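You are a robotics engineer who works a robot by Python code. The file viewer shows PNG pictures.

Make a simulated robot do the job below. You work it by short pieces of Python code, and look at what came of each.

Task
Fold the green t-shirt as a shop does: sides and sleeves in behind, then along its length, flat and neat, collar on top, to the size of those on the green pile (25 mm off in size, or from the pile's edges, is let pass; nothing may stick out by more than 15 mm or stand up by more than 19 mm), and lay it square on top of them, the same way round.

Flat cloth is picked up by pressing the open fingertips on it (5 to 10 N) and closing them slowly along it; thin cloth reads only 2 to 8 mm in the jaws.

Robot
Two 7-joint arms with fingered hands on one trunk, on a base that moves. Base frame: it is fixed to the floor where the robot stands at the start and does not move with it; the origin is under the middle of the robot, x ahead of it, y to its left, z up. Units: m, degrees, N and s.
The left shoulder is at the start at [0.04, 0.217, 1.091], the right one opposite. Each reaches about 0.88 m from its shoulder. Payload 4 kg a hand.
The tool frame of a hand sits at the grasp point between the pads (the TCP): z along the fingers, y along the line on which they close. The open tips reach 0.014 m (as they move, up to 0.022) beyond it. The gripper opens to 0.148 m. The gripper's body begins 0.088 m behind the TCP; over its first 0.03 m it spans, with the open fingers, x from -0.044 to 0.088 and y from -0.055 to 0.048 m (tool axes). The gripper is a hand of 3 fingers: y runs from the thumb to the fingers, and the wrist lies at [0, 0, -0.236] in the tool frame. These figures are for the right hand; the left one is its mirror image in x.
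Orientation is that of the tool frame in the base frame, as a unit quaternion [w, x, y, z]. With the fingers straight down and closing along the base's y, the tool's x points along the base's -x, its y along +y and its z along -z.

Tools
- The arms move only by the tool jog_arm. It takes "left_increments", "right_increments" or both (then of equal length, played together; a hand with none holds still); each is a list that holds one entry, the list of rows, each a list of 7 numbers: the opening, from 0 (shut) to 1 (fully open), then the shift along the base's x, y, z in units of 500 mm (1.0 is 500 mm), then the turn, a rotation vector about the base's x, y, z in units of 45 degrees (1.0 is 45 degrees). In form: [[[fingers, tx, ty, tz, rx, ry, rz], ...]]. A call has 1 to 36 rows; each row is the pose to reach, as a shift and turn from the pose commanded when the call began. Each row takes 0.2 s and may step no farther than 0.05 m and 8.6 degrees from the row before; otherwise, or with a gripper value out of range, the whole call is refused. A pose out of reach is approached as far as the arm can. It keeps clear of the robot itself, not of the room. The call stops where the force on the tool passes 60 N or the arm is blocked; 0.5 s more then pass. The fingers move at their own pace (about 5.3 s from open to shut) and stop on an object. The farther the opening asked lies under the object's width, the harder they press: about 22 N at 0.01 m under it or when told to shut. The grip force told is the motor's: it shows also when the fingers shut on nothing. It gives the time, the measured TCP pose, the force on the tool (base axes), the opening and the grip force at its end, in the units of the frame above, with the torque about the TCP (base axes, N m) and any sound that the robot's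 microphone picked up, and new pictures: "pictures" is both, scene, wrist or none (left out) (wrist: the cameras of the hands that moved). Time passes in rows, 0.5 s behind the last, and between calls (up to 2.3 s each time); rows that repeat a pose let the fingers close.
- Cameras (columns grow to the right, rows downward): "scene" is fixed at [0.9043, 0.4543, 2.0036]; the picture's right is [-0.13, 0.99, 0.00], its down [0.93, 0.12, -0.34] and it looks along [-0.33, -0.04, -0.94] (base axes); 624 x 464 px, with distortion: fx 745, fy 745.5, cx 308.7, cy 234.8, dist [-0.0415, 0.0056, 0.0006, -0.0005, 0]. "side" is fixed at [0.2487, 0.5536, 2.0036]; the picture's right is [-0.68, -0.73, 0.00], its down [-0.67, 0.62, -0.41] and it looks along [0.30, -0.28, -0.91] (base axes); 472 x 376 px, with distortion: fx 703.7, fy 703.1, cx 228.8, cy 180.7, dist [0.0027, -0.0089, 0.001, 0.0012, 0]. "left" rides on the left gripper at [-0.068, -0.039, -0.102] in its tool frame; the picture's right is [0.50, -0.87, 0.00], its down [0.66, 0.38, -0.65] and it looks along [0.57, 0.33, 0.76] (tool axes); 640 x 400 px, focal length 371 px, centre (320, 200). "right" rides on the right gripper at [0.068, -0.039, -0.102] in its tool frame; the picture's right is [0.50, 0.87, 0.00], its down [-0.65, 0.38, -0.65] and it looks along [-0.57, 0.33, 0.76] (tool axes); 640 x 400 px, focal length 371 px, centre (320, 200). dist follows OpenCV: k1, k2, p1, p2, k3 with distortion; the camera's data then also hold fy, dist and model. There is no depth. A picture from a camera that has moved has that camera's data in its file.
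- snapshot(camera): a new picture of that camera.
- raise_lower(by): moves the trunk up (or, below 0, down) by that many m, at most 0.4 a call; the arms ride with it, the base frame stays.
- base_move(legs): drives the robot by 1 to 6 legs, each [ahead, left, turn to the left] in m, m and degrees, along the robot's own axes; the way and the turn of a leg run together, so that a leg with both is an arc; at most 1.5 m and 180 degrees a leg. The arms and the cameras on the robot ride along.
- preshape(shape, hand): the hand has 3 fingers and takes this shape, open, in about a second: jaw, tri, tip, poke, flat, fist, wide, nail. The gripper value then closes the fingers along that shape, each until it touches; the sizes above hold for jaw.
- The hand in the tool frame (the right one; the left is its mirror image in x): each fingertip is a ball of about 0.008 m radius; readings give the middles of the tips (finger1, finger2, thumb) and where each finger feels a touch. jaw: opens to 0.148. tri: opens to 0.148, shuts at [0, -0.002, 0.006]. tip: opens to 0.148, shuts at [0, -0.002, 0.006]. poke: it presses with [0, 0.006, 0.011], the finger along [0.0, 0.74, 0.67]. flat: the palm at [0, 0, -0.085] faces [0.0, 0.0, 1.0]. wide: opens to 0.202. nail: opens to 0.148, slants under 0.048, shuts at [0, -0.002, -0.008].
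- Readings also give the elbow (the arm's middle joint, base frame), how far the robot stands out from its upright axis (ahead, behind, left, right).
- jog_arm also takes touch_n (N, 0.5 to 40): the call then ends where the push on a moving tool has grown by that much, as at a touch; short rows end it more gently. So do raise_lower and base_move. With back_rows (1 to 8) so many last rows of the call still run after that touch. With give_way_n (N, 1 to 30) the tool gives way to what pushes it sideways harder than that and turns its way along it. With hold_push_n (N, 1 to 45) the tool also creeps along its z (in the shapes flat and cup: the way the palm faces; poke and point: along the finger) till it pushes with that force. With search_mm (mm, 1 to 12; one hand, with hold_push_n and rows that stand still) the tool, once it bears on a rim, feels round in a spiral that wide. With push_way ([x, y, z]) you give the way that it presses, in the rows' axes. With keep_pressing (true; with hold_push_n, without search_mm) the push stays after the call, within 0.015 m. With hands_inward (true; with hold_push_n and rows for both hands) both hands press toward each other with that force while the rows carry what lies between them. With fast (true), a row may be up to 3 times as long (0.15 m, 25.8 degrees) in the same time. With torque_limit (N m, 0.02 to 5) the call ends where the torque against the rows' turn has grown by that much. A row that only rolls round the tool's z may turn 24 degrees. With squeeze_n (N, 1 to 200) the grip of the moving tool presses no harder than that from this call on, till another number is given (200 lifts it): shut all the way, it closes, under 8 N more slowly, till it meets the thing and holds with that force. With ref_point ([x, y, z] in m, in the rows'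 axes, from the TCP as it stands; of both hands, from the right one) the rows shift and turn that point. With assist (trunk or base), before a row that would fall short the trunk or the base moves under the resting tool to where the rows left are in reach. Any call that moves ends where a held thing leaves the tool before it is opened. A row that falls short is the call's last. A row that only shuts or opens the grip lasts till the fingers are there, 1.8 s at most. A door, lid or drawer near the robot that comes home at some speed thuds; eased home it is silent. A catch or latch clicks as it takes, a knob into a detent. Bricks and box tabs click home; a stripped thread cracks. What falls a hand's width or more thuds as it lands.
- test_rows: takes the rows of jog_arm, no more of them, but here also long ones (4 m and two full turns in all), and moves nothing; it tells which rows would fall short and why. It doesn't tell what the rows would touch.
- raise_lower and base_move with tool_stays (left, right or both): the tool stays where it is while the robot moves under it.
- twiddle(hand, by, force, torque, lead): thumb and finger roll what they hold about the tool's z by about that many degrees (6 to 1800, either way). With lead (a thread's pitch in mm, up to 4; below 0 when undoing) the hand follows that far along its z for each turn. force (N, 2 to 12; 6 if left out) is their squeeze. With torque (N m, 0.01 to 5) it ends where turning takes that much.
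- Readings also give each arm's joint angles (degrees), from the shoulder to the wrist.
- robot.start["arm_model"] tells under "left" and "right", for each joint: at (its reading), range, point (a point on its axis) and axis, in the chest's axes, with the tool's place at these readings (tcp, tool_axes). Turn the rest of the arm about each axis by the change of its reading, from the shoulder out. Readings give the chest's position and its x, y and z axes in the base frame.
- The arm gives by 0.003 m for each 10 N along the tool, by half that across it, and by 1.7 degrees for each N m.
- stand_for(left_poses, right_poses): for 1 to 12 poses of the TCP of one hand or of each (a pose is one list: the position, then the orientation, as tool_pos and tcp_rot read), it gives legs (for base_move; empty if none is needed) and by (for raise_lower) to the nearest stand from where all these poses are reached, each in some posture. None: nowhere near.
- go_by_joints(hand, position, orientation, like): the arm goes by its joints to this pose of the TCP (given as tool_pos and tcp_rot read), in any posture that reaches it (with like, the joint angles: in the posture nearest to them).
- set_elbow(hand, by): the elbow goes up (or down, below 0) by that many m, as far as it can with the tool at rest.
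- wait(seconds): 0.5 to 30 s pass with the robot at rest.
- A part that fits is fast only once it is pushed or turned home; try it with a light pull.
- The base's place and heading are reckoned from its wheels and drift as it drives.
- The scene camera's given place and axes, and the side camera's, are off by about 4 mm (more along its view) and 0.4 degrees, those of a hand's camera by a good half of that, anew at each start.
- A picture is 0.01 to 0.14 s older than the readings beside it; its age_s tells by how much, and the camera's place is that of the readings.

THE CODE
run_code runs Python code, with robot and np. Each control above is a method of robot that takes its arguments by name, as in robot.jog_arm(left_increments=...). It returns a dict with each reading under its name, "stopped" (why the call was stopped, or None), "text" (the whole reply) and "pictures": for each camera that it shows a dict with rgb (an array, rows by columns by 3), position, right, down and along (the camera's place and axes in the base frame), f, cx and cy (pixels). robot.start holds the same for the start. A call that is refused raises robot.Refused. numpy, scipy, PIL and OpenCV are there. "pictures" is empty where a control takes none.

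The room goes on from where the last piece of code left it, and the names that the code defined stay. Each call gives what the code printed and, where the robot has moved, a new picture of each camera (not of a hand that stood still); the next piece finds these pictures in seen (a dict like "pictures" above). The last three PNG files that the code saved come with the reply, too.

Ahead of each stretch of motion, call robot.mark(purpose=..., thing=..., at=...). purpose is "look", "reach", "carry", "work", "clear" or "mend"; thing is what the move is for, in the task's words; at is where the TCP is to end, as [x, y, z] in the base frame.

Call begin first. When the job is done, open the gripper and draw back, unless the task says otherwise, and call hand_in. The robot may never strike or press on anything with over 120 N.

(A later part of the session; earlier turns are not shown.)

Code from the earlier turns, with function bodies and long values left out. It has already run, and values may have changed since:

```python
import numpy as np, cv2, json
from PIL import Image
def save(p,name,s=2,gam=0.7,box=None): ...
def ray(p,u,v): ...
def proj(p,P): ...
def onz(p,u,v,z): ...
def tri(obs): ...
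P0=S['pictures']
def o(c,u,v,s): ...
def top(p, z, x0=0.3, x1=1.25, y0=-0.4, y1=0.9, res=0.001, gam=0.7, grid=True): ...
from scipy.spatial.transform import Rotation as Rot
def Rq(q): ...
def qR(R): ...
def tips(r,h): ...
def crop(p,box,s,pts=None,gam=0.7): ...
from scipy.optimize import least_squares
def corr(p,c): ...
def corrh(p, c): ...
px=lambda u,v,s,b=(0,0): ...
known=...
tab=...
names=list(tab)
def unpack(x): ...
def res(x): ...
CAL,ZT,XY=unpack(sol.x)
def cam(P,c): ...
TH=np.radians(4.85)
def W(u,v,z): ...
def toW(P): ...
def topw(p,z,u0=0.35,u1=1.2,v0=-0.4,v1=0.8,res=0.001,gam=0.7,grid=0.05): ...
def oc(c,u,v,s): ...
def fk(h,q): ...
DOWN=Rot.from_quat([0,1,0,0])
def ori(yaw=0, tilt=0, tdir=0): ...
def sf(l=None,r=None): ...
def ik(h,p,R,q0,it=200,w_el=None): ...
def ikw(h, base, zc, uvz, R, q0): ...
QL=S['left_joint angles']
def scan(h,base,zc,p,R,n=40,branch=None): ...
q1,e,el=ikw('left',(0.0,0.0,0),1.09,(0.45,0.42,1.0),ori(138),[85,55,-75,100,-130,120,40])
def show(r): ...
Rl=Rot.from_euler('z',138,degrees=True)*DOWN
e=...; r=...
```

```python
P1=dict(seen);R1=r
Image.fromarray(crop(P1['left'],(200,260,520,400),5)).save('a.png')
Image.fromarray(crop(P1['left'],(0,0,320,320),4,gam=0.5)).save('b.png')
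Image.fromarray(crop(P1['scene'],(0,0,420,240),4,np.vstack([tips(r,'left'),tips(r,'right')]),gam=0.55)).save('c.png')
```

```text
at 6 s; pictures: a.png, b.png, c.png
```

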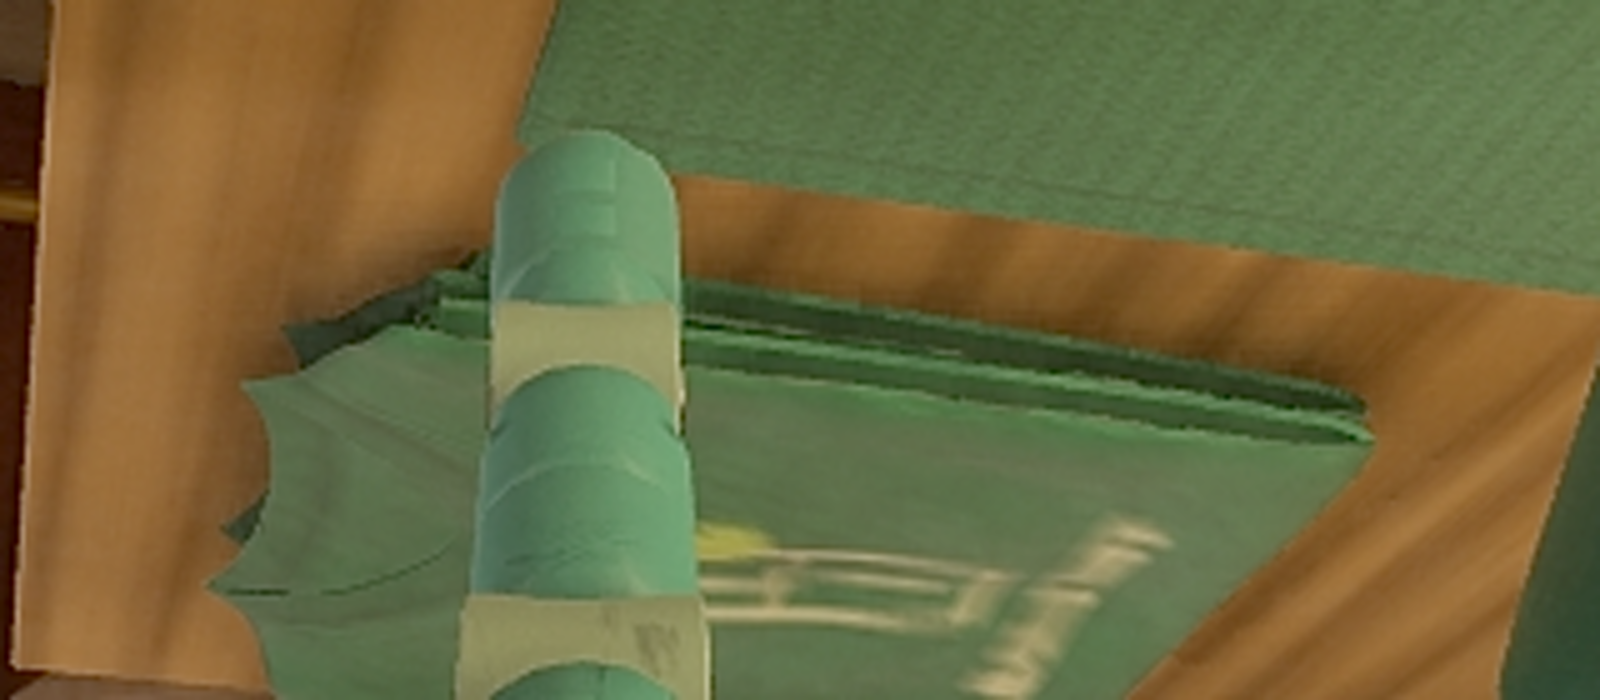

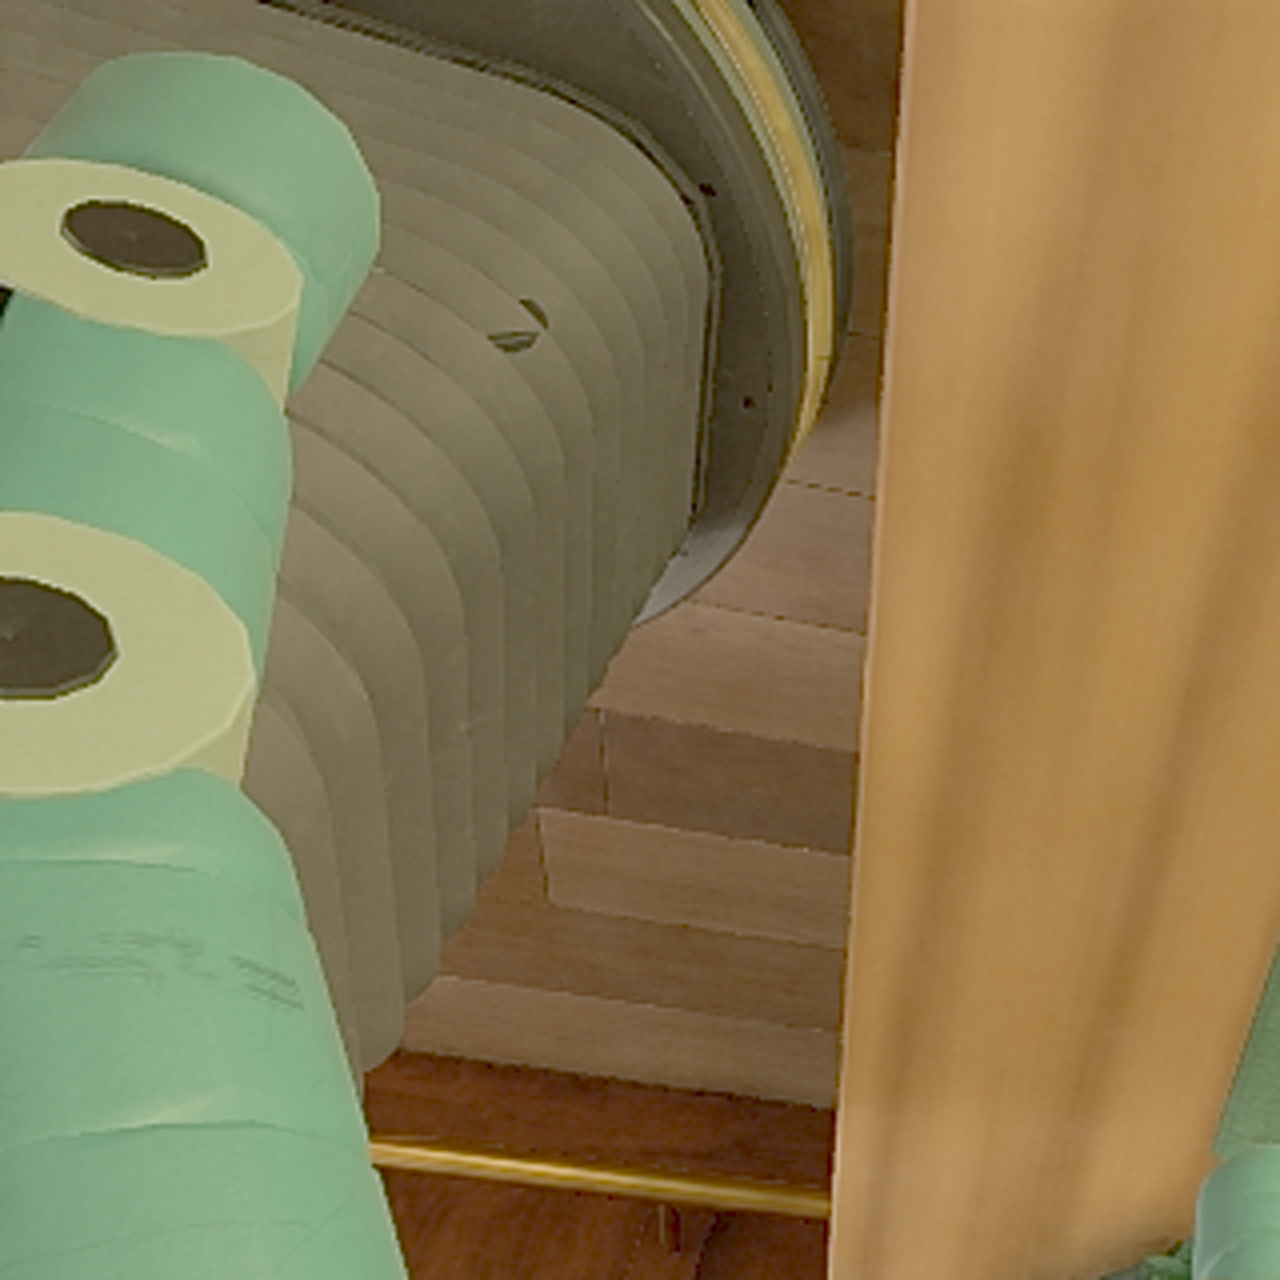

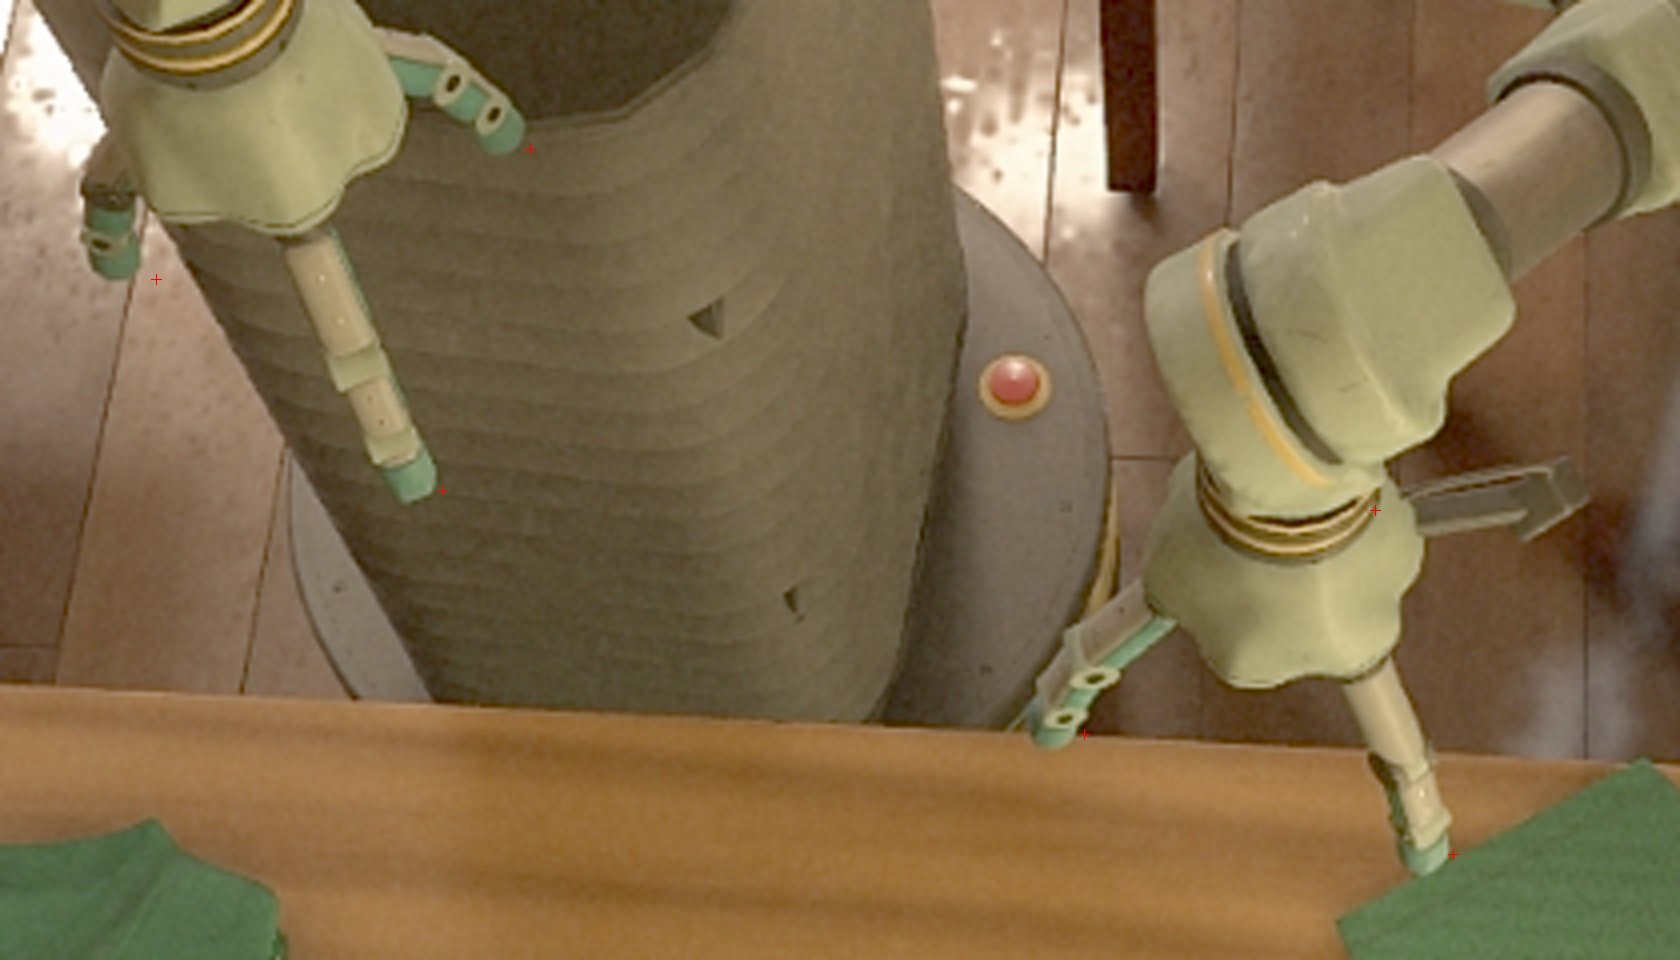

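```python
T1=tips(R1,'left')
known2=known+[('scene',T1[2],px(1424,853,4)),('scene',T1[1] if T1[1][1]<T1[0][1] else T1[0],px(1054,730,4))]
lp=lambda u,v:px(u,v,5,(200,260))
PIC={'scene':P0['scene'],'side':P0['side'],'right':P0['right'],'left':P1['left']}
tab['hemN']=[('scene',px(206,492,2)),('right',px(492,241,2)),('left',lp(517,138))]
free={'pneckL':[('scene',px(152,819,4)),('right',px(294,63,2)),('left',lp(241,382))],
      'pfarL':[('scene',px(78,830,2)),('side',px(659,192,3)),('right',px(304,532,2)),('left',lp(1378,442))],
      'pneckR':[('side',px(1267,318,3)),('left',lp(204,586))],
      'pshL':[('scene',px(138,447,2)),('right',px(401,192,2)),('left',lp(388,326))]}
fn=list(free)
def unpack2(x): return {'scene':x[:6],'side':x[6:12],'right':x[12:18],'left':x[18:24]},x[24],x[25:33].reshape(-1,2),x[33:].reshape(-1,3)
def res2(x):
    C,z,XY,F=unpack2(x);cm={c:corrh(PIC[c],C[c]) for c in C};r=[]
    for c,X,uv in known2: r+=list((proj(cm[c],X)[0]-uv)/1.5)
    for n,xy in zip(names,XY):
        for c,uv in tab[n]: r+=list((proj(cm[c],np.r_[xy,z])[0]-uv)/0.6)
    for n,X in zip(fn,F):
        for c,uv in free[n]: r+=list((proj(cm[c],X)[0]-uv)/1.2)
    for c,k in(('scene',1),('side',1),('right',.6),('left',.6)):
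        r+=list(C[c][:3]/(np.array([.004,.004,.006])*k))+list(C[c][3:]/(np.radians(.4)*k))
    return np.array(r)
x0=np.r_[np.zeros(24),0.784,XY.ravel(),np.array([tri([(PIC[c],*uv) for c,uv in free[n]])[0] for n in fn]).ravel()]
sol=least_squares(res2,x0,loss='soft_l1');CAL,ZT,XY,FP=unpack2(sol.x)
print(CAL,ZT,sol.cost);print({n:toW(np.r_[xy,ZT]) for n,xy in zip(names,XY)});print({n:toW(X) for n,X in zip(fn,FP)})
sc=cam(P0,'scene');sd=cam(P0,'side');lc=cam(P1,'left')
print('mark',tri([(sc,*px(793,600,4)),(lc,*px(515,335,4))]))
for z in(0.7,0.75,0.8,0.85,0.9): print(z,'rim',onz(sc,*px(570,125,4),z)[:2],onz(lc,*px(345,950,4),z)[:2],onz(lc,*px(400,950,4),z)[:2])
print('table front',toW(onz(lc,*lp(14,667),ZT)),toW(onz(lc,*px(908,0,4),ZT)))
```

```text
{'scene': array([-0.0006, -0.0004,  0.0036, -0.0021,  0.0112, -0.0043]), 'side': array([ 0.0006, -0.0014,  0.002 ,  0.0006,  0.0018, -0.0036]), 'right': array([-0.0012, -0.0007, -0.0039,  0.0003, -0.0001, -0.0018]), 'left': array([ 0.0012,  0.0018,  0.0007, -0.0023,  0.0014, -0.0001])} 0.7826938483115757 7.427286244061335
{'hemN': array([0.5453, 0.0171, 0.7827]), 'pitN': array([0.5428, 0.4328, 0.7827]), 'slvN': array([0.4972, 0.4131, 0.7827]), 'hemF': array([1.041 , 0.0172, 0.7827])}
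{'pneckL': array([ 0.4817, -0.1012,  0.8024]), 'pfarL': array([ 0.8371, -0.0388,  0.8119]), 'pneckR': array([ 0.4828, -0.2405,  0.8068]), 'pshL': array([ 0.5189, -0.0365,  0.8153])}
mark (array([0.188 , 0.1219, 0.4609]), [0.0026, 0.0026])
0.7 rim [0.0509 0.0113] [ 0.2084 -0.0278] [ 0.229  -0.0211]
0.75 rim [0.0836 0.0283] [0.2355 0.0369] [0.2535 0.0428]
0.8 rim [0.1164 0.0453] [0.2625 0.1016] [0.2781 0.1067]
0.85 rim [0.1492 0.0623] [0.2896 0.1664] [0.3026 0.1706]
0.9 rim [0.1819 0.0793] [0.3167 0.2311] [0.3271 0.2345]
table front [ 0.4137 -0.3928  0.7827] [0.4126 0.3697 0.7827]
at 6 s; pictures: none, as the robot has not moved
```

```python
def leg(r,u,v,hd):
    x,y,h=r['robot x, y, heading'];tgt=W(u,v,0)[:2];dh=np.degrees(TH)+hd-h
    a=np.radians(h+dh/2);d=tgt-[x,y];k=1/np.sinc(np.radians(dh/2)/np.pi)
    return [float(k*(d[0]*np.cos(a)+d[1]*np.sin(a))),float(k*(-d[0]*np.sin(a)+d[1]*np.cos(a))),float(dh)]
robot.mark(purpose='reach',thing='near sleeve and hem corner of the green t-shirt',at=list(map(float,W(0.46,0.537,0.80))))
L=leg(r,0.0,0.11,0);print(L)
r=robot.base_move(legs=[L]);show(r)
```

```text
[-0.0012569022157196078, 0.1075915477720514, 4.75]
t 8.0 stopped None base [-0.0068, 0.1085, 5.0] chest z 1.0894
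  left W [0.4534 0.5273 1.0003] F [0.0, -0.1, 0.2] w 0.1478 grip 0.1 q [ 106.   65.  -85.   97. -135.  140.   27.] elbow [0.21 0.65 1.14]
     tips [[-0.0715, 0.0411, 0.0056], [0.0714, 0.0414, 0.0057], [-0.0004, -0.0823, 0.0057]] {}
  right W [0.3793 0.1802 1.0825] F [-0.2, 0.5, 0.3] w 0.1478 grip 0.1 q [ 114.    2.  -76.   92. -111.  129.  139.] elbow [ 0.37 -0.09  1.25]
     tips [[0.0705, 0.0416, 0.0056], [-0.071, 0.041, 0.0061], [-0.0002, -0.0815, 0.0066]] {}
at 8 s; pictures: scene, right, left, side
```

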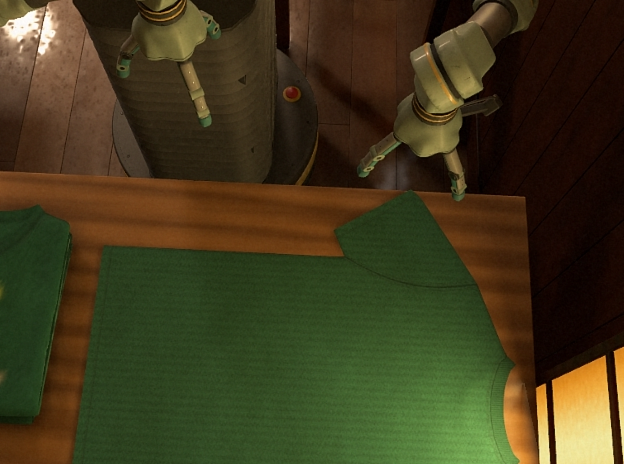

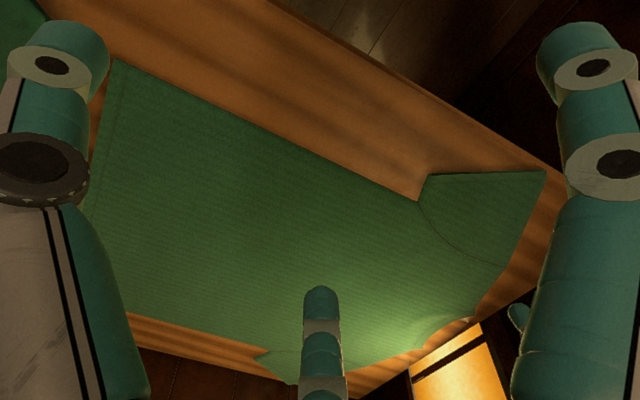

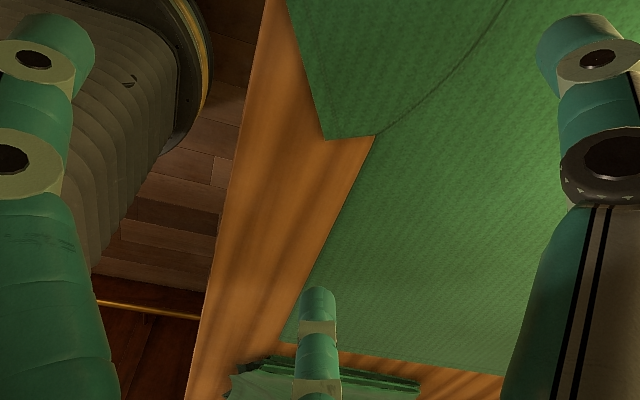

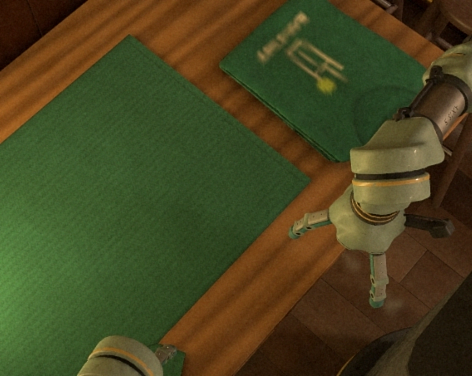

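```python
P2=dict(seen)
for c,n,uv in[('left','slvN',(326,140)),('left','pitN',(375,135)),('left','hemN',(279,340)),('right','hemN',(114,59)),('right','pitN',(418,202)),('right','slvN',(428,175)),('right','tipN',(547,171))]:
    print(c,n,toW(onz(cam(P2,c),*uv,ZT)))
from scipy.interpolate import PchipInterpolator
from scipy.spatial.transform import Slerp
OFF=np.zeros(3)   # true work position = told work position + OFF
CMD={}
def sync(r,hs=('left','right')):
    for h in hs: CMD[h]=[np.array(r[h+'_tool_pos']),Rq(r[h+'_tcp_rot']),CMD[h][2] if h in CMD else 1.0]
def cw(h): return toW(CMD[h][0])+OFF
def mk(h,pts,rots=None,grips=None,n=20,ease=True,ts=None):
    # pts: work-frame waypoints after the present one; smooth path; returns list of (pos,Rot,grip)
    P=np.vstack([cw(h)]+[np.array(p,float) for p in pts]);k=len(P)
    if ts is None:
        d=np.r_[0,np.cumsum(np.linalg.norm(np.diff(P,axis=0),axis=1)+1e-6)];ts=d/d[-1]
    s=np.arange(1,n+1)/n
    if ease: s=0.35*s+0.65*(s*s*(3-2*s))
    s=np.clip(s,0,1);pos=PchipInterpolator(ts,P)(s)
    Rs=[CMD[h][1]]
    for i in range(k-1): Rs.append(rots[i] if rots is not None and rots[i] is not None else Rs[-1])
    rr=Slerp(ts,Rot.concatenate(Rs))(s)
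    G=[CMD[h][2]]
    for i in range(k-1): G.append(grips[i] if grips is not None and grips[i] is not None else G[-1])
    g=np.interp(s,ts,G)
    return [(pos[i],rr[i],g[i]) for i in range(n)]
def rows(h,tr):
    p0,R0,_=CMD[h]
    return [[[float(np.clip(g,0,1))]+list(map(float,(W(*(p-OFF))-p0)/0.5))+list(map(float,np.degrees((R*R0.inv()).as_rotvec())/45)) for p,R,g in tr]]
def test(**trs):
    x=robot.test_rows(**{h+'_increments':rows(h,t) for h,t in trs.items()});print(x['text'])
def go(left=None,right=None,**kw):
    global r
    trs={h:t for h,t in(('left',left),('right',right)) if t is not None}
    r=robot.jog_arm(**{h+'_increments':rows(h,t) for h,t in trs.items()},**kw)
    for h,t in trs.items():
        CMD[h]=[W(*(t[-1][0]-OFF)),t[-1][1],t[-1][2]]
        if r['stopped'] or 'hold_push_n' in kw: sync(r,[h])
    show(r);return r
def mark(p,thing,uvz): robot.mark(purpose=p,thing=thing,at=list(map(float,W(*uvz))))
sync(r)
G0=0.365
A=np.array([0.463,0.5365]);B=np.array([0.580,0.052])
tl=mk('left',[(*A,0.825)],[ori(138)],[G0],n=20);tr=mk('right',[(0.55,0.07,0.92),(*B,0.825)],[ori(62),ori(75)],[0.5,G0],n=20)
test(left=tl,right=tr)
```

```text
left slvN [0.4975 0.4144 0.7827]
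left pitN [0.542  0.4349 0.7827]
left hemN [0.5475 0.0139 0.7827]
right hemN [0.5467 0.0188 0.7827]
right pitN [0.5431 0.4376 0.7827]
right slvN [0.4983 0.4178 0.7827]
right tipN [0.4132 0.5526 0.7827]
every row is in reach
left fingertips at the last pose, as now bent (base frame): [[0.335, 0.585, 0.819], [0.448, 0.499, 0.819], [0.466, 0.64, 0.819]]
right fingertips at the last pose, as now bent (base frame): [[0.519, 0.038, 0.82], [0.544, 0.178, 0.82], [0.653, 0.086, 0.82]]
at 8 s; pictures: scene, side
```

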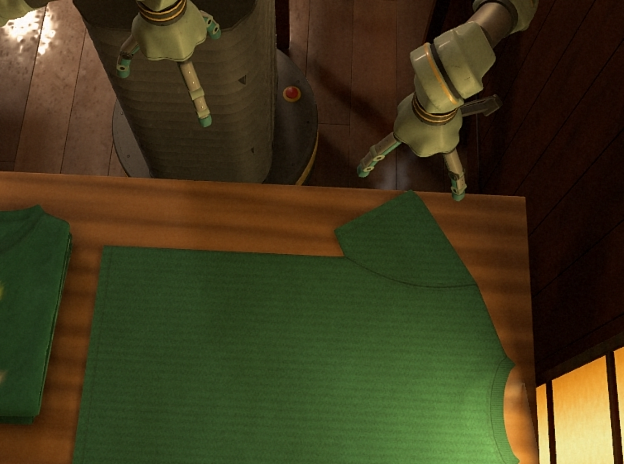

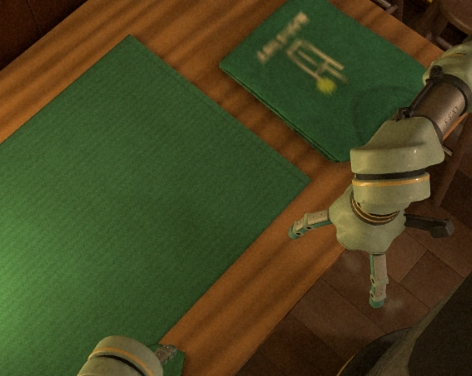

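```python
A=np.array([0.463,0.538])
tl=mk('left',[(*A,0.825)],[ori(138)],[G0],n=20)
mark('reach','near sleeve and hem corner of the green t-shirt',(*A,0.80))
go(tl,tr,pictures='none')
for h in('left','right'): print(toW(tips(r,h)))
```

```text
t 13.3 stopped None base [-0.0068, 0.1085, 5.0] chest z 1.0894
  left W [0.4627 0.5389 0.8243] F [-0.6, 0.3, 0.5] w 0.055 grip 0.1 q [  78.   68.  -78.   99. -130.  110.   43.] elbow [0.2  0.65 1.06]
     tips [[-0.0301, 0.018, 0.0058], [0.0305, 0.0179, 0.0057], [-0.0002, -0.0352, 0.006]] {}
  right W [0.5792 0.0515 0.8264] F [-0.2, 0.2, 0.3] w 0.0542 grip 0.0 q [  93.   14. -100.   73. -115.   98.   43.] elbow [ 0.4  -0.17  1.1 ]
     tips [[0.0305, 0.0177, 0.0046], [-0.0291, 0.0168, 0.0065], [-0.0004, -0.035, 0.0058]] {}
[[0.4283 0.5457 0.8185]
 [0.4734 0.5052 0.8187]
 [0.4861 0.5652 0.8182]]
[[0.5542 0.0266 0.8219]
 [0.5706 0.084  0.8198]
 [0.6131 0.0428 0.8207]]
at 13 s; pictures: scene, right, left, side
```

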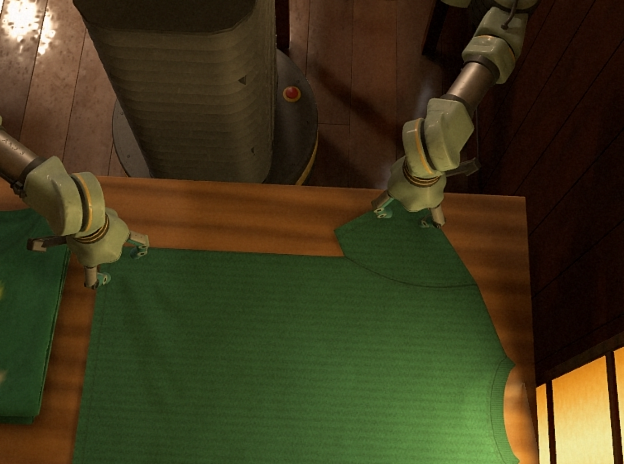

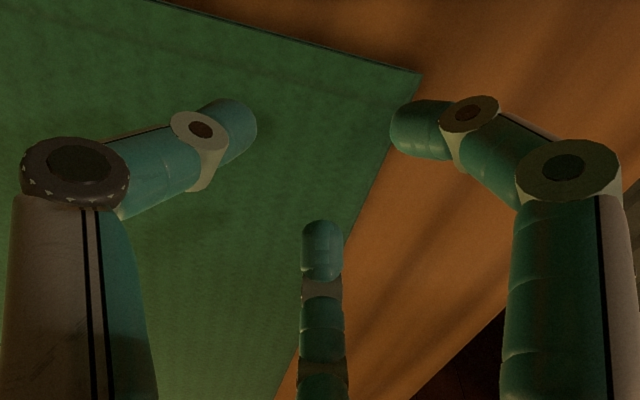

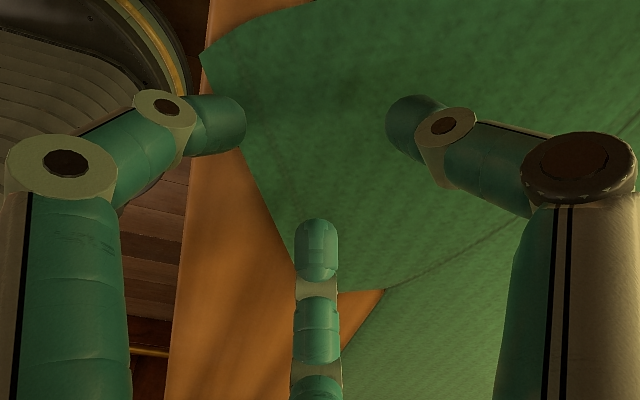

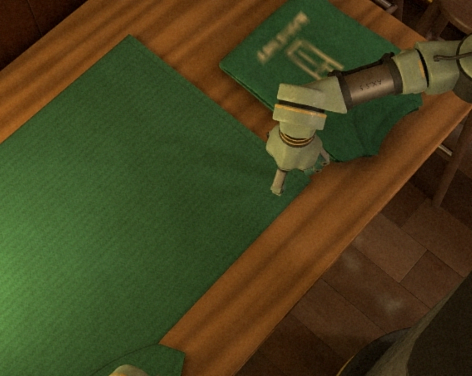

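```python
P3=dict(seen)
print(toW(onz(cam(P3,'right'),421,73,ZT)),toW(onz(cam(P3,'left'),200,53,ZT)),toW(onz(cam(P3,'left'),384,289,ZT)))
print(tri([(cam(P3,'left'),384,289),(cam(P2,'left'),375,135),(cam(P2,'right'),418,202)]))
ims=[]
for h in('left','right'):
    t=tips(r,h);t[:,2]=ZT;ims.append(crop(cam(P3,h),(100,0,540,330),2,t))
Image.fromarray(np.hstack(ims)).save('a.png')
```

```text
[0.546  0.0205 0.7827] [0.4113 0.5505 0.7827] [0.5424 0.4328 0.7827]
(array([0.5025, 0.48  , 0.785 ]), [0.0005, 0.0003, 0.0004])
at 13 s; pictures: a.png
```

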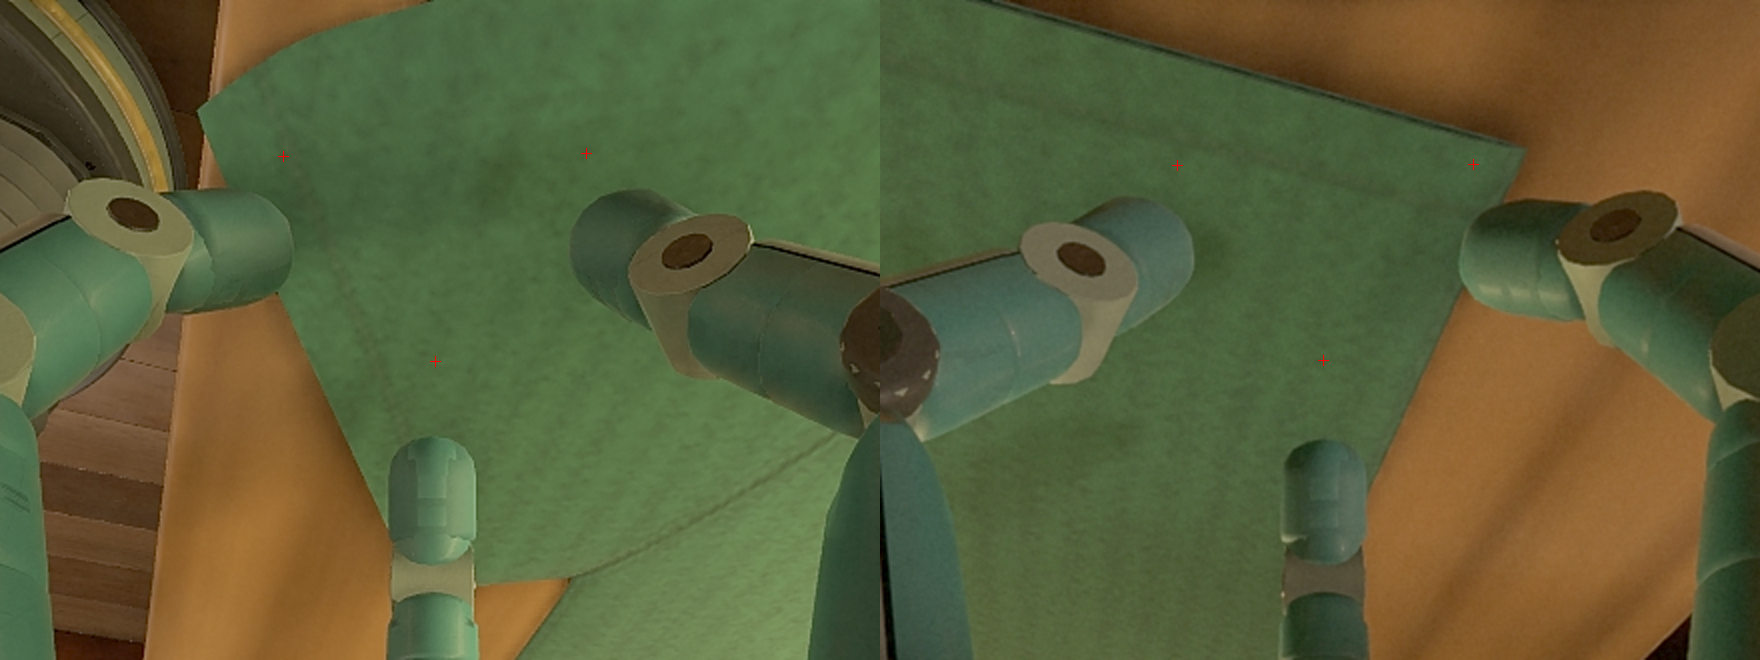

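```python
B=np.array([0.580,0.0535])
go(mk('left',[(*A,0.793)],n=8,ease=False),mk('right',[(*B,0.794)],n=8,ease=False),touch_n=3.5)
def still(h,gs): return [(cw(h),CMD[h][1],g) for g in gs]
go(still('left',[G0]*5),still('right',[G0]*5),hold_push_n=7)
```

```text
t 15.7 stopped stopped in row 8 (left hand): the force on the tool changed by as much as was asked; the commanded pose now lies on the row's line, as far along as the tool got base [-0.0068, 0.1085, 5.0] chest z 1.0894
  left W [0.4631 0.5383 0.7967] F [-1.0, 0.4, 1.7] w 0.053 grip 0.1 q [  74.   68.  -78.   99. -130.  106.   45.] elbow [0.2  0.65 1.05]
     tips [[-0.0301, 0.018, 0.0058], [0.0305, 0.0179, 0.0057], [-0.0002, -0.0352, 0.006]] {}
  right W [0.5793 0.0528 0.7973] F [-0.8, -0.2, 1.0] w 0.0542 grip 0.0 q [  90.   14. -101.   72. -116.   95.   44.] elbow [ 0.4  -0.16  1.08]
     tips [[0.0305, 0.0177, 0.0046], [-0.0302, 0.0177, 0.0064], [-0.0004, -0.035, 0.0058]] {}
t 17.4 stopped None base [-0.0068, 0.1085, 5.0] chest z 1.0894
  left W [0.4628 0.5382 0.796 ] F [-0.8, 0.0, 7.5] w 0.0534 grip 0.1 q [  74.   68.  -78.   98. -130.  106.   45.] elbow [0.2  0.65 1.05]
     tips [[-0.0299, 0.0171, 0.0065], [0.0305, 0.0169, 0.0055], [-0.0002, -0.0352, 0.006]] {}
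  right W [0.5791 0.0533 0.7966] F [-0.8, -0.1, 6.8] w 0.0542 grip 0.1 q [  90.   13. -101.   72. -116.   95.   44.] elbow [ 0.4  -0.16  1.08]
     tips [[0.03, 0.0172, 0.0058], [-0.0306, 0.0172, 0.0062], [-0.0004, -0.035, 0.0058]] {}
at 17 s; pictures: scene, right, left, side
```

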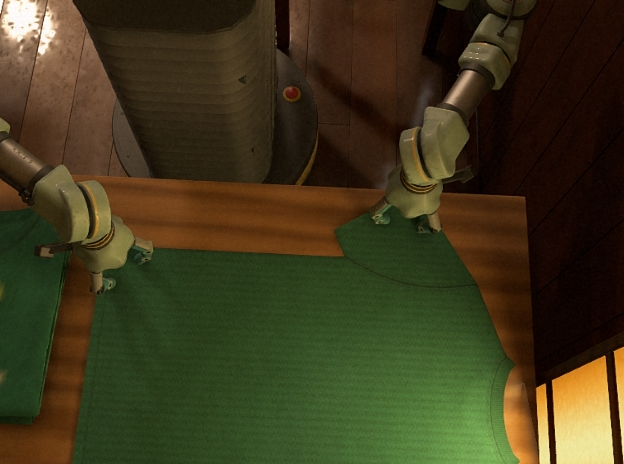

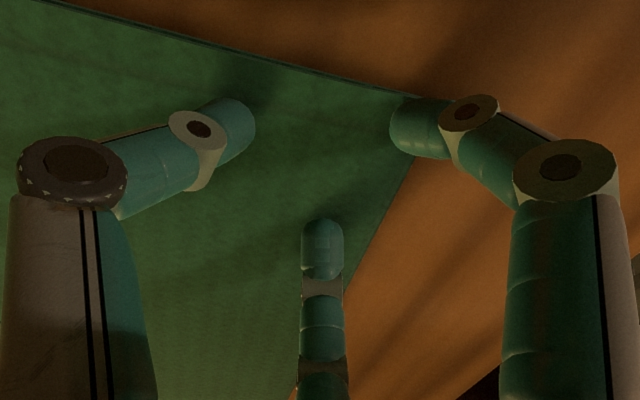

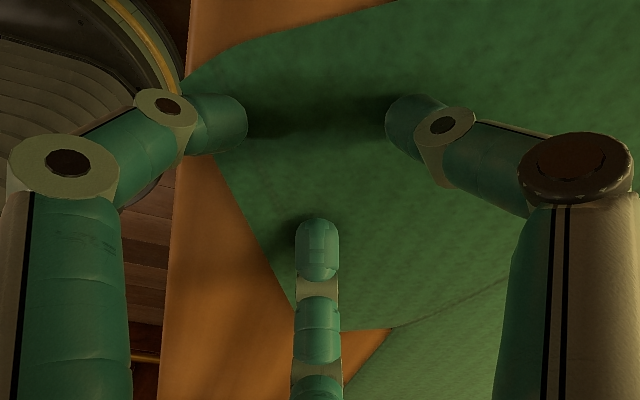

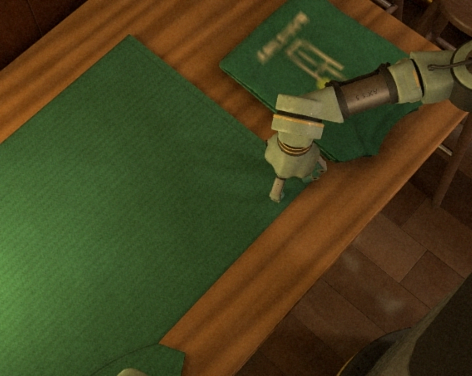

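```python
mark('work','pinch the near sleeve and hem corner of the green t-shirt',(*A,0.796))
gs=list(np.linspace(G0,0,14)[1:])+[0,0]
go(still('left',gs),still('right',gs),hold_push_n=7)
print(r['text'])
```

```text
t 23.9 stopped None base [-0.0068, 0.1085, 5.0] chest z 1.0894
  left W [0.4633 0.5389 0.793 ] F [0.2, 0.2, 6.8] w 0.0172 grip 22.2 q [  73.   68.  -78.   98. -130.  105.   45.] elbow [0.2  0.65 1.05]
     tips [[-0.0079, 0.0053, 0.0019], [0.0088, 0.0048, 0.0034], [0.0005, -0.01, 0.0027]] {}
  right W [0.5794 0.0529 0.7938] F [1.3, 0.4, 6.5] w 0.016 grip 21.9 q [  90.   14. -101.   72. -116.   95.   44.] elbow [ 0.4  -0.16  1.08]
     tips [[0.0066, 0.0042, 0.0031], [-0.0081, 0.0048, 0.0021], [0.0001, -0.0107, 0.0034]] {}
t: 23.9
left_tool_pos: [0.4161, 0.5761, 0.793]
left_tcp_rot: [0.001, 0.948, -0.318, 0.002]
left_force: [0.2, 0.2, 6.8]
left_mean force: [0.61, 0.12, 6.5]
left_wrist_torque: [0.08, -0.1, 0.0]
left_gripper_width: 0.0172
left_finger_force: 22.2
left_shape: jaw
left_fingertips: [[-0.0079, 0.0053, 0.0019], [0.0088, 0.0048, 0.0034], [0.0005, -0.01, 0.0027]]
left_joint angles: [73.2, 67.5, -78.0, 98.4, -130.2, 105.4, 45.1]
left_elbow: [0.149, 0.667, 1.048]
right_tool_pos: [0.5729, 0.1017, 0.7938]
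right_tcp_rot: [0.002, -0.641, 0.767, -0.002]
right_force: [1.3, 0.4, 6.5]
right_mean force: [0.46, 0.27, 6.53]
right_wrist_torque: [0.06, -0.02, 0.01]
right_gripper_width: 0.016
right_finger_force: 21.9
right_shape: jaw
right_fingertips: [[0.0066, 0.0042, 0.0031], [-0.0081, 0.0048, 0.0021], [0.0001, -0.0107, 0.0034]]
right_joint angles: [89.5, 13.5, -100.9, 71.8, -115.9, 94.8, 44.5]
right_elbow: [0.417, -0.129, 1.082]
left joints allow a turn about the tool's z of: [220.0, -150.0]
right joints allow a turn about the tool's z of: [150.0, -220.0]
trunk travel left (down, up): [-0.26, 0.246]
robot x, y, heading: [-0.0068, 0.1085, 5.0]
stands out: [0.64, 0.28, 0.61, 0.34]
chest position: [-0.0029, 0.1114, 1.0894]
chest axes: [[0.9965, 0.0833, -0.0036], [-0.0833, 0.9965, -0.0014], [0.0035, 0.0017, 1.0]]
at 24 s; pictures: scene, right, left, side
```

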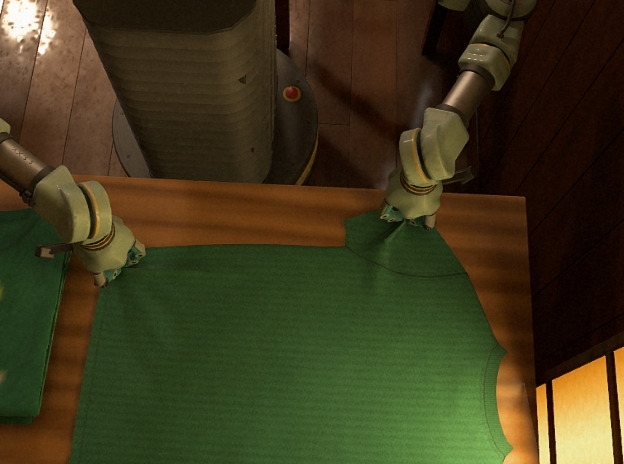

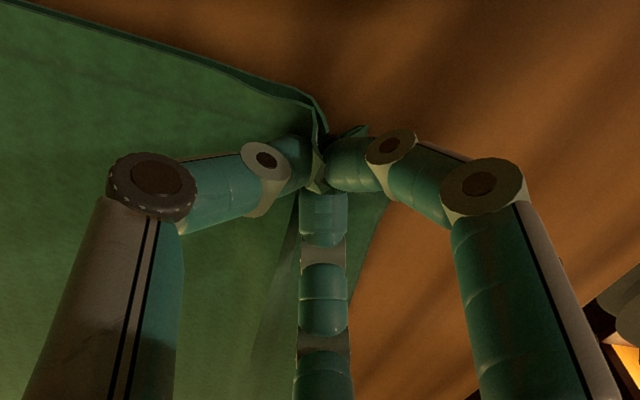

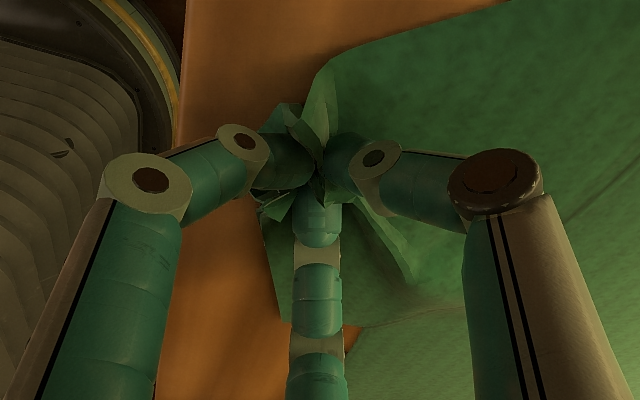

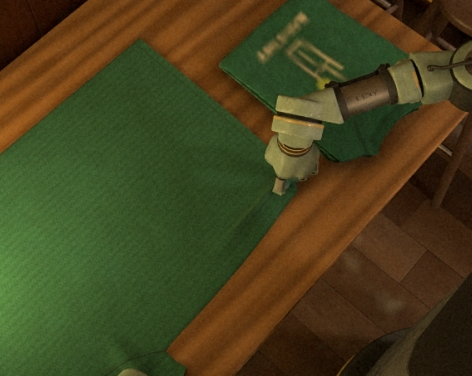

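```python
ZT=0.783
def views(P,u0=0.35,u1=1.1,v0=-0.1,v1=0.8,z=None,res=0.0008,cs=('scene','side'),gam=0.65):
    for c in cs: Image.fromarray(topw(cam(P,c),z or ZT,u0,u1,v0,v1,res,gam)).save('top_%s.png'%c)
views(seen)
```

```text
at 24 s; pictures: top_scene.png, top_side.png
```

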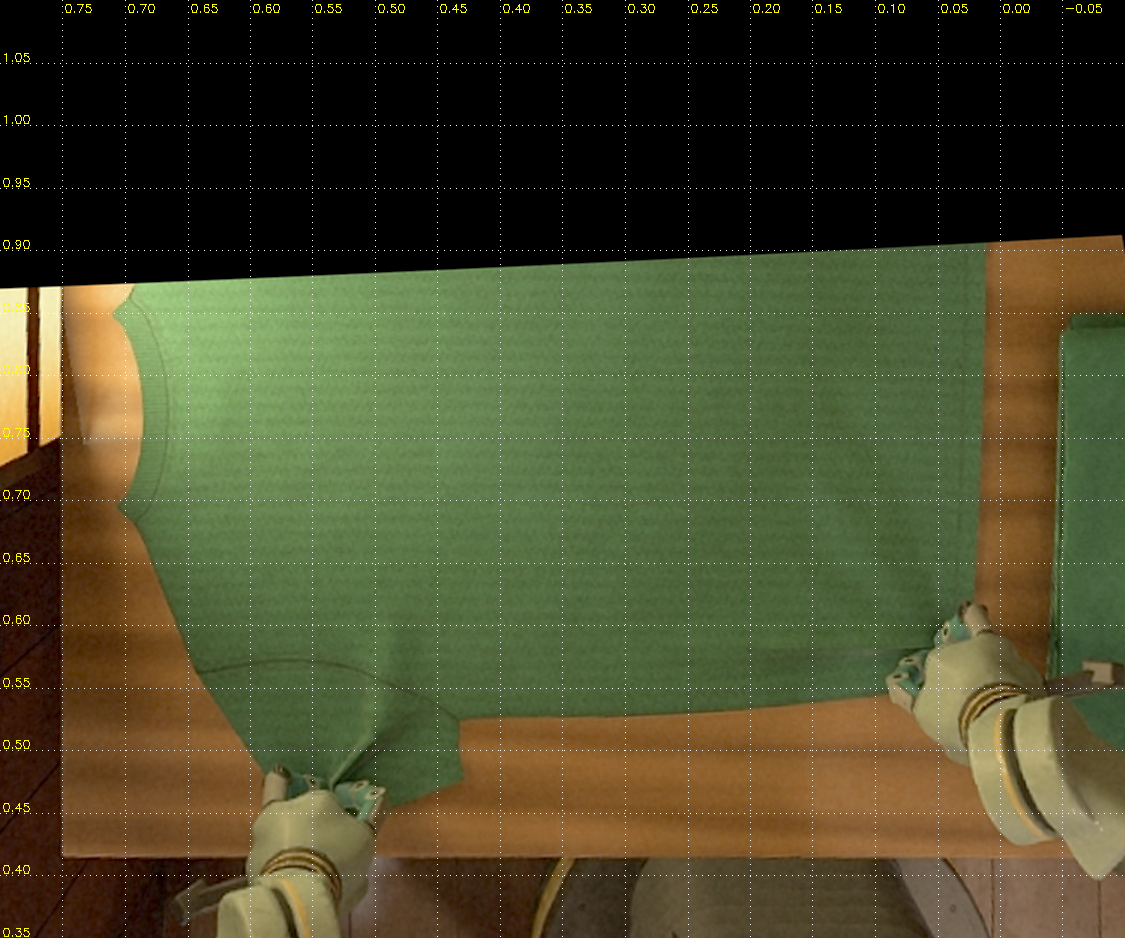

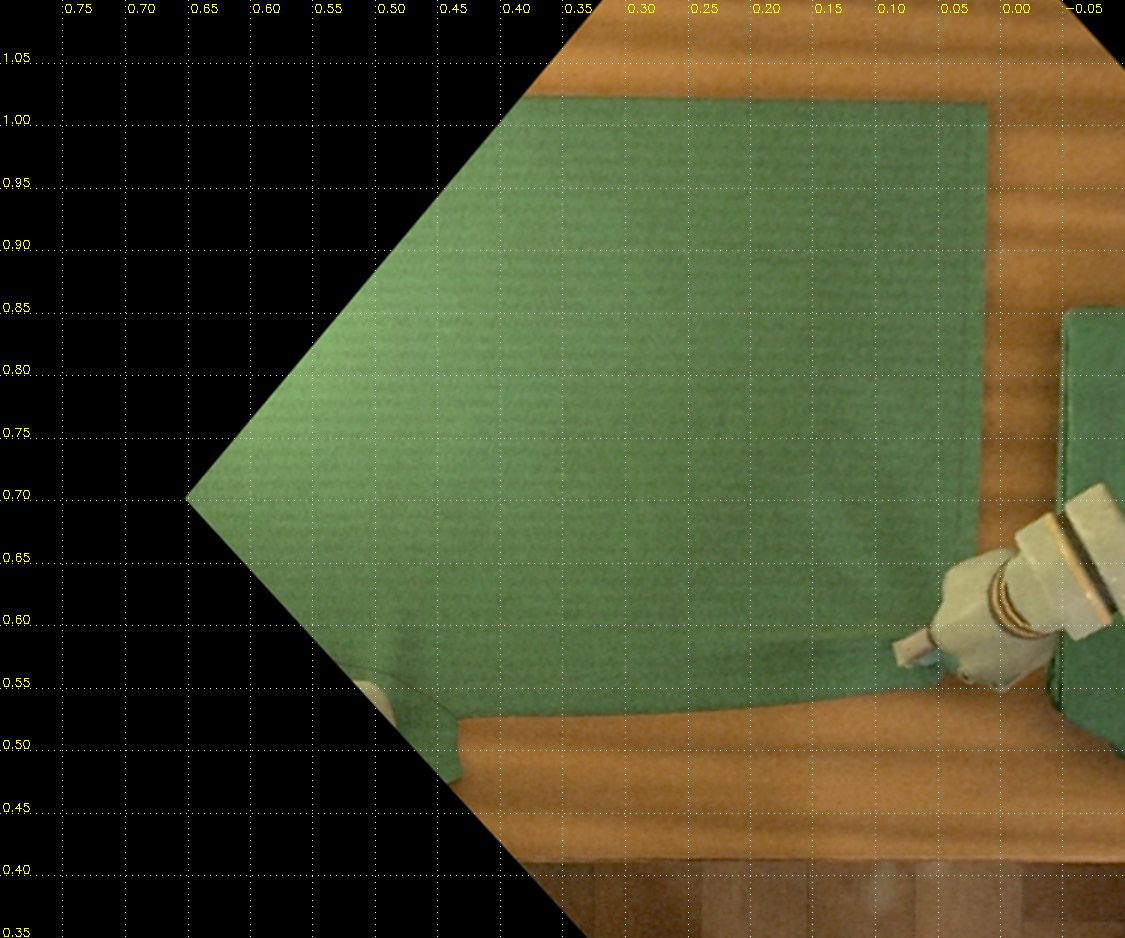

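```python
tl=mk('left',[(0.44,0.538,0.808),(0.258,0.538,0.82)],n=18);tr=mk('right',[(0.556,0.054,0.808),(0.374,0.054,0.815)],n=18)
test(left=tl,right=tr)
mark('work','draw the green t-shirt nearer by its near side',(0.258,0.538,0.82))
go(tl,tr)
```

```text
every row is in reach
left fingertips at the last pose, as now bent (base frame): [[0.202, 0.559, 0.815], [0.215, 0.549, 0.814], [0.217, 0.566, 0.814]]
right fingertips at the last pose, as now bent (base frame): [[0.362, 0.08, 0.808], [0.364, 0.095, 0.809], [0.378, 0.084, 0.808]]
t 29.5 stopped None base [-0.0068, 0.1085, 5.0] chest z 1.0894
  left W [0.2581 0.5386 0.8169] F [0.8, -0.6, 0.1] w 0.0168 grip 21.9 q [  66.   98.  -77.  137. -125.   96.   59.] elbow [0.03 0.69 1.1 ]
     tips [[-0.0079, 0.0053, 0.0019], [0.0088, 0.0048, 0.0034], [0.0005, -0.01, 0.0027]] {}
  right W [0.3736 0.0537 0.8112] F [0.8, 0.5, -0.2] w 0.016 grip 22.3 q [  90.   23.  -98.  123. -126.  100.   84.] elbow [ 0.39 -0.22  1.08]
     tips [[0.0066, 0.0042, 0.0031], [-0.0081, 0.0048, 0.0021], [0.0001, -0.0107, 0.0034]] {}
at 30 s; pictures: scene, right, left, side
```

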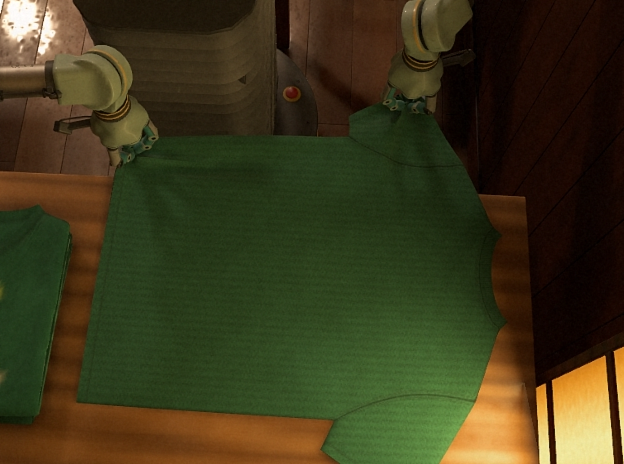

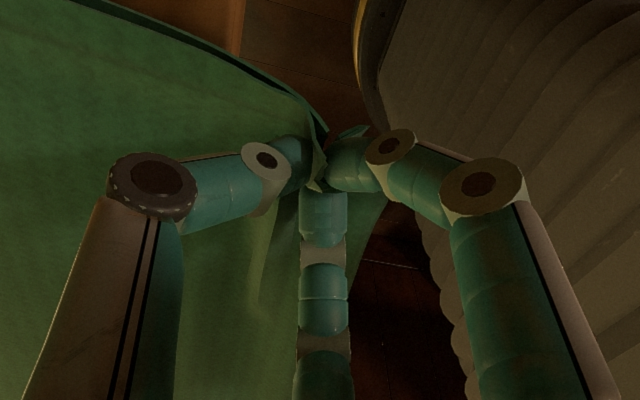

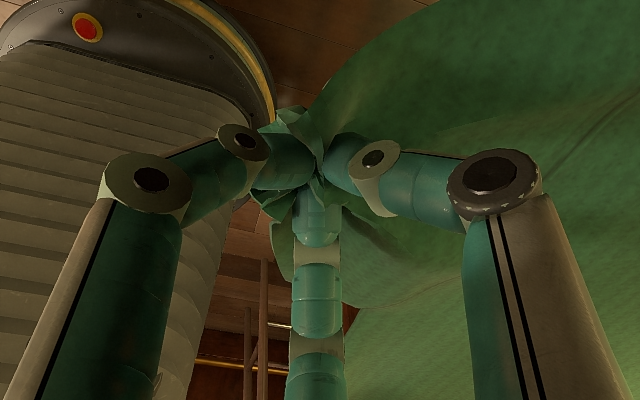

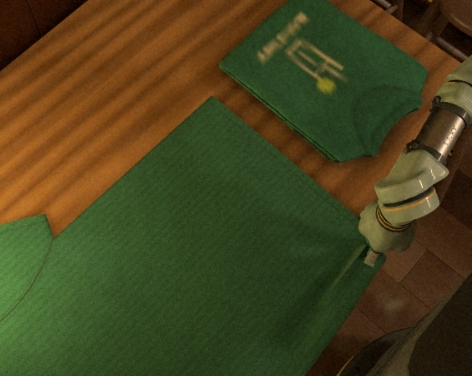

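```python
views(seen,0.25,1.0)
```

```text
at 30 s; pictures: top_scene.png, top_side.png
```

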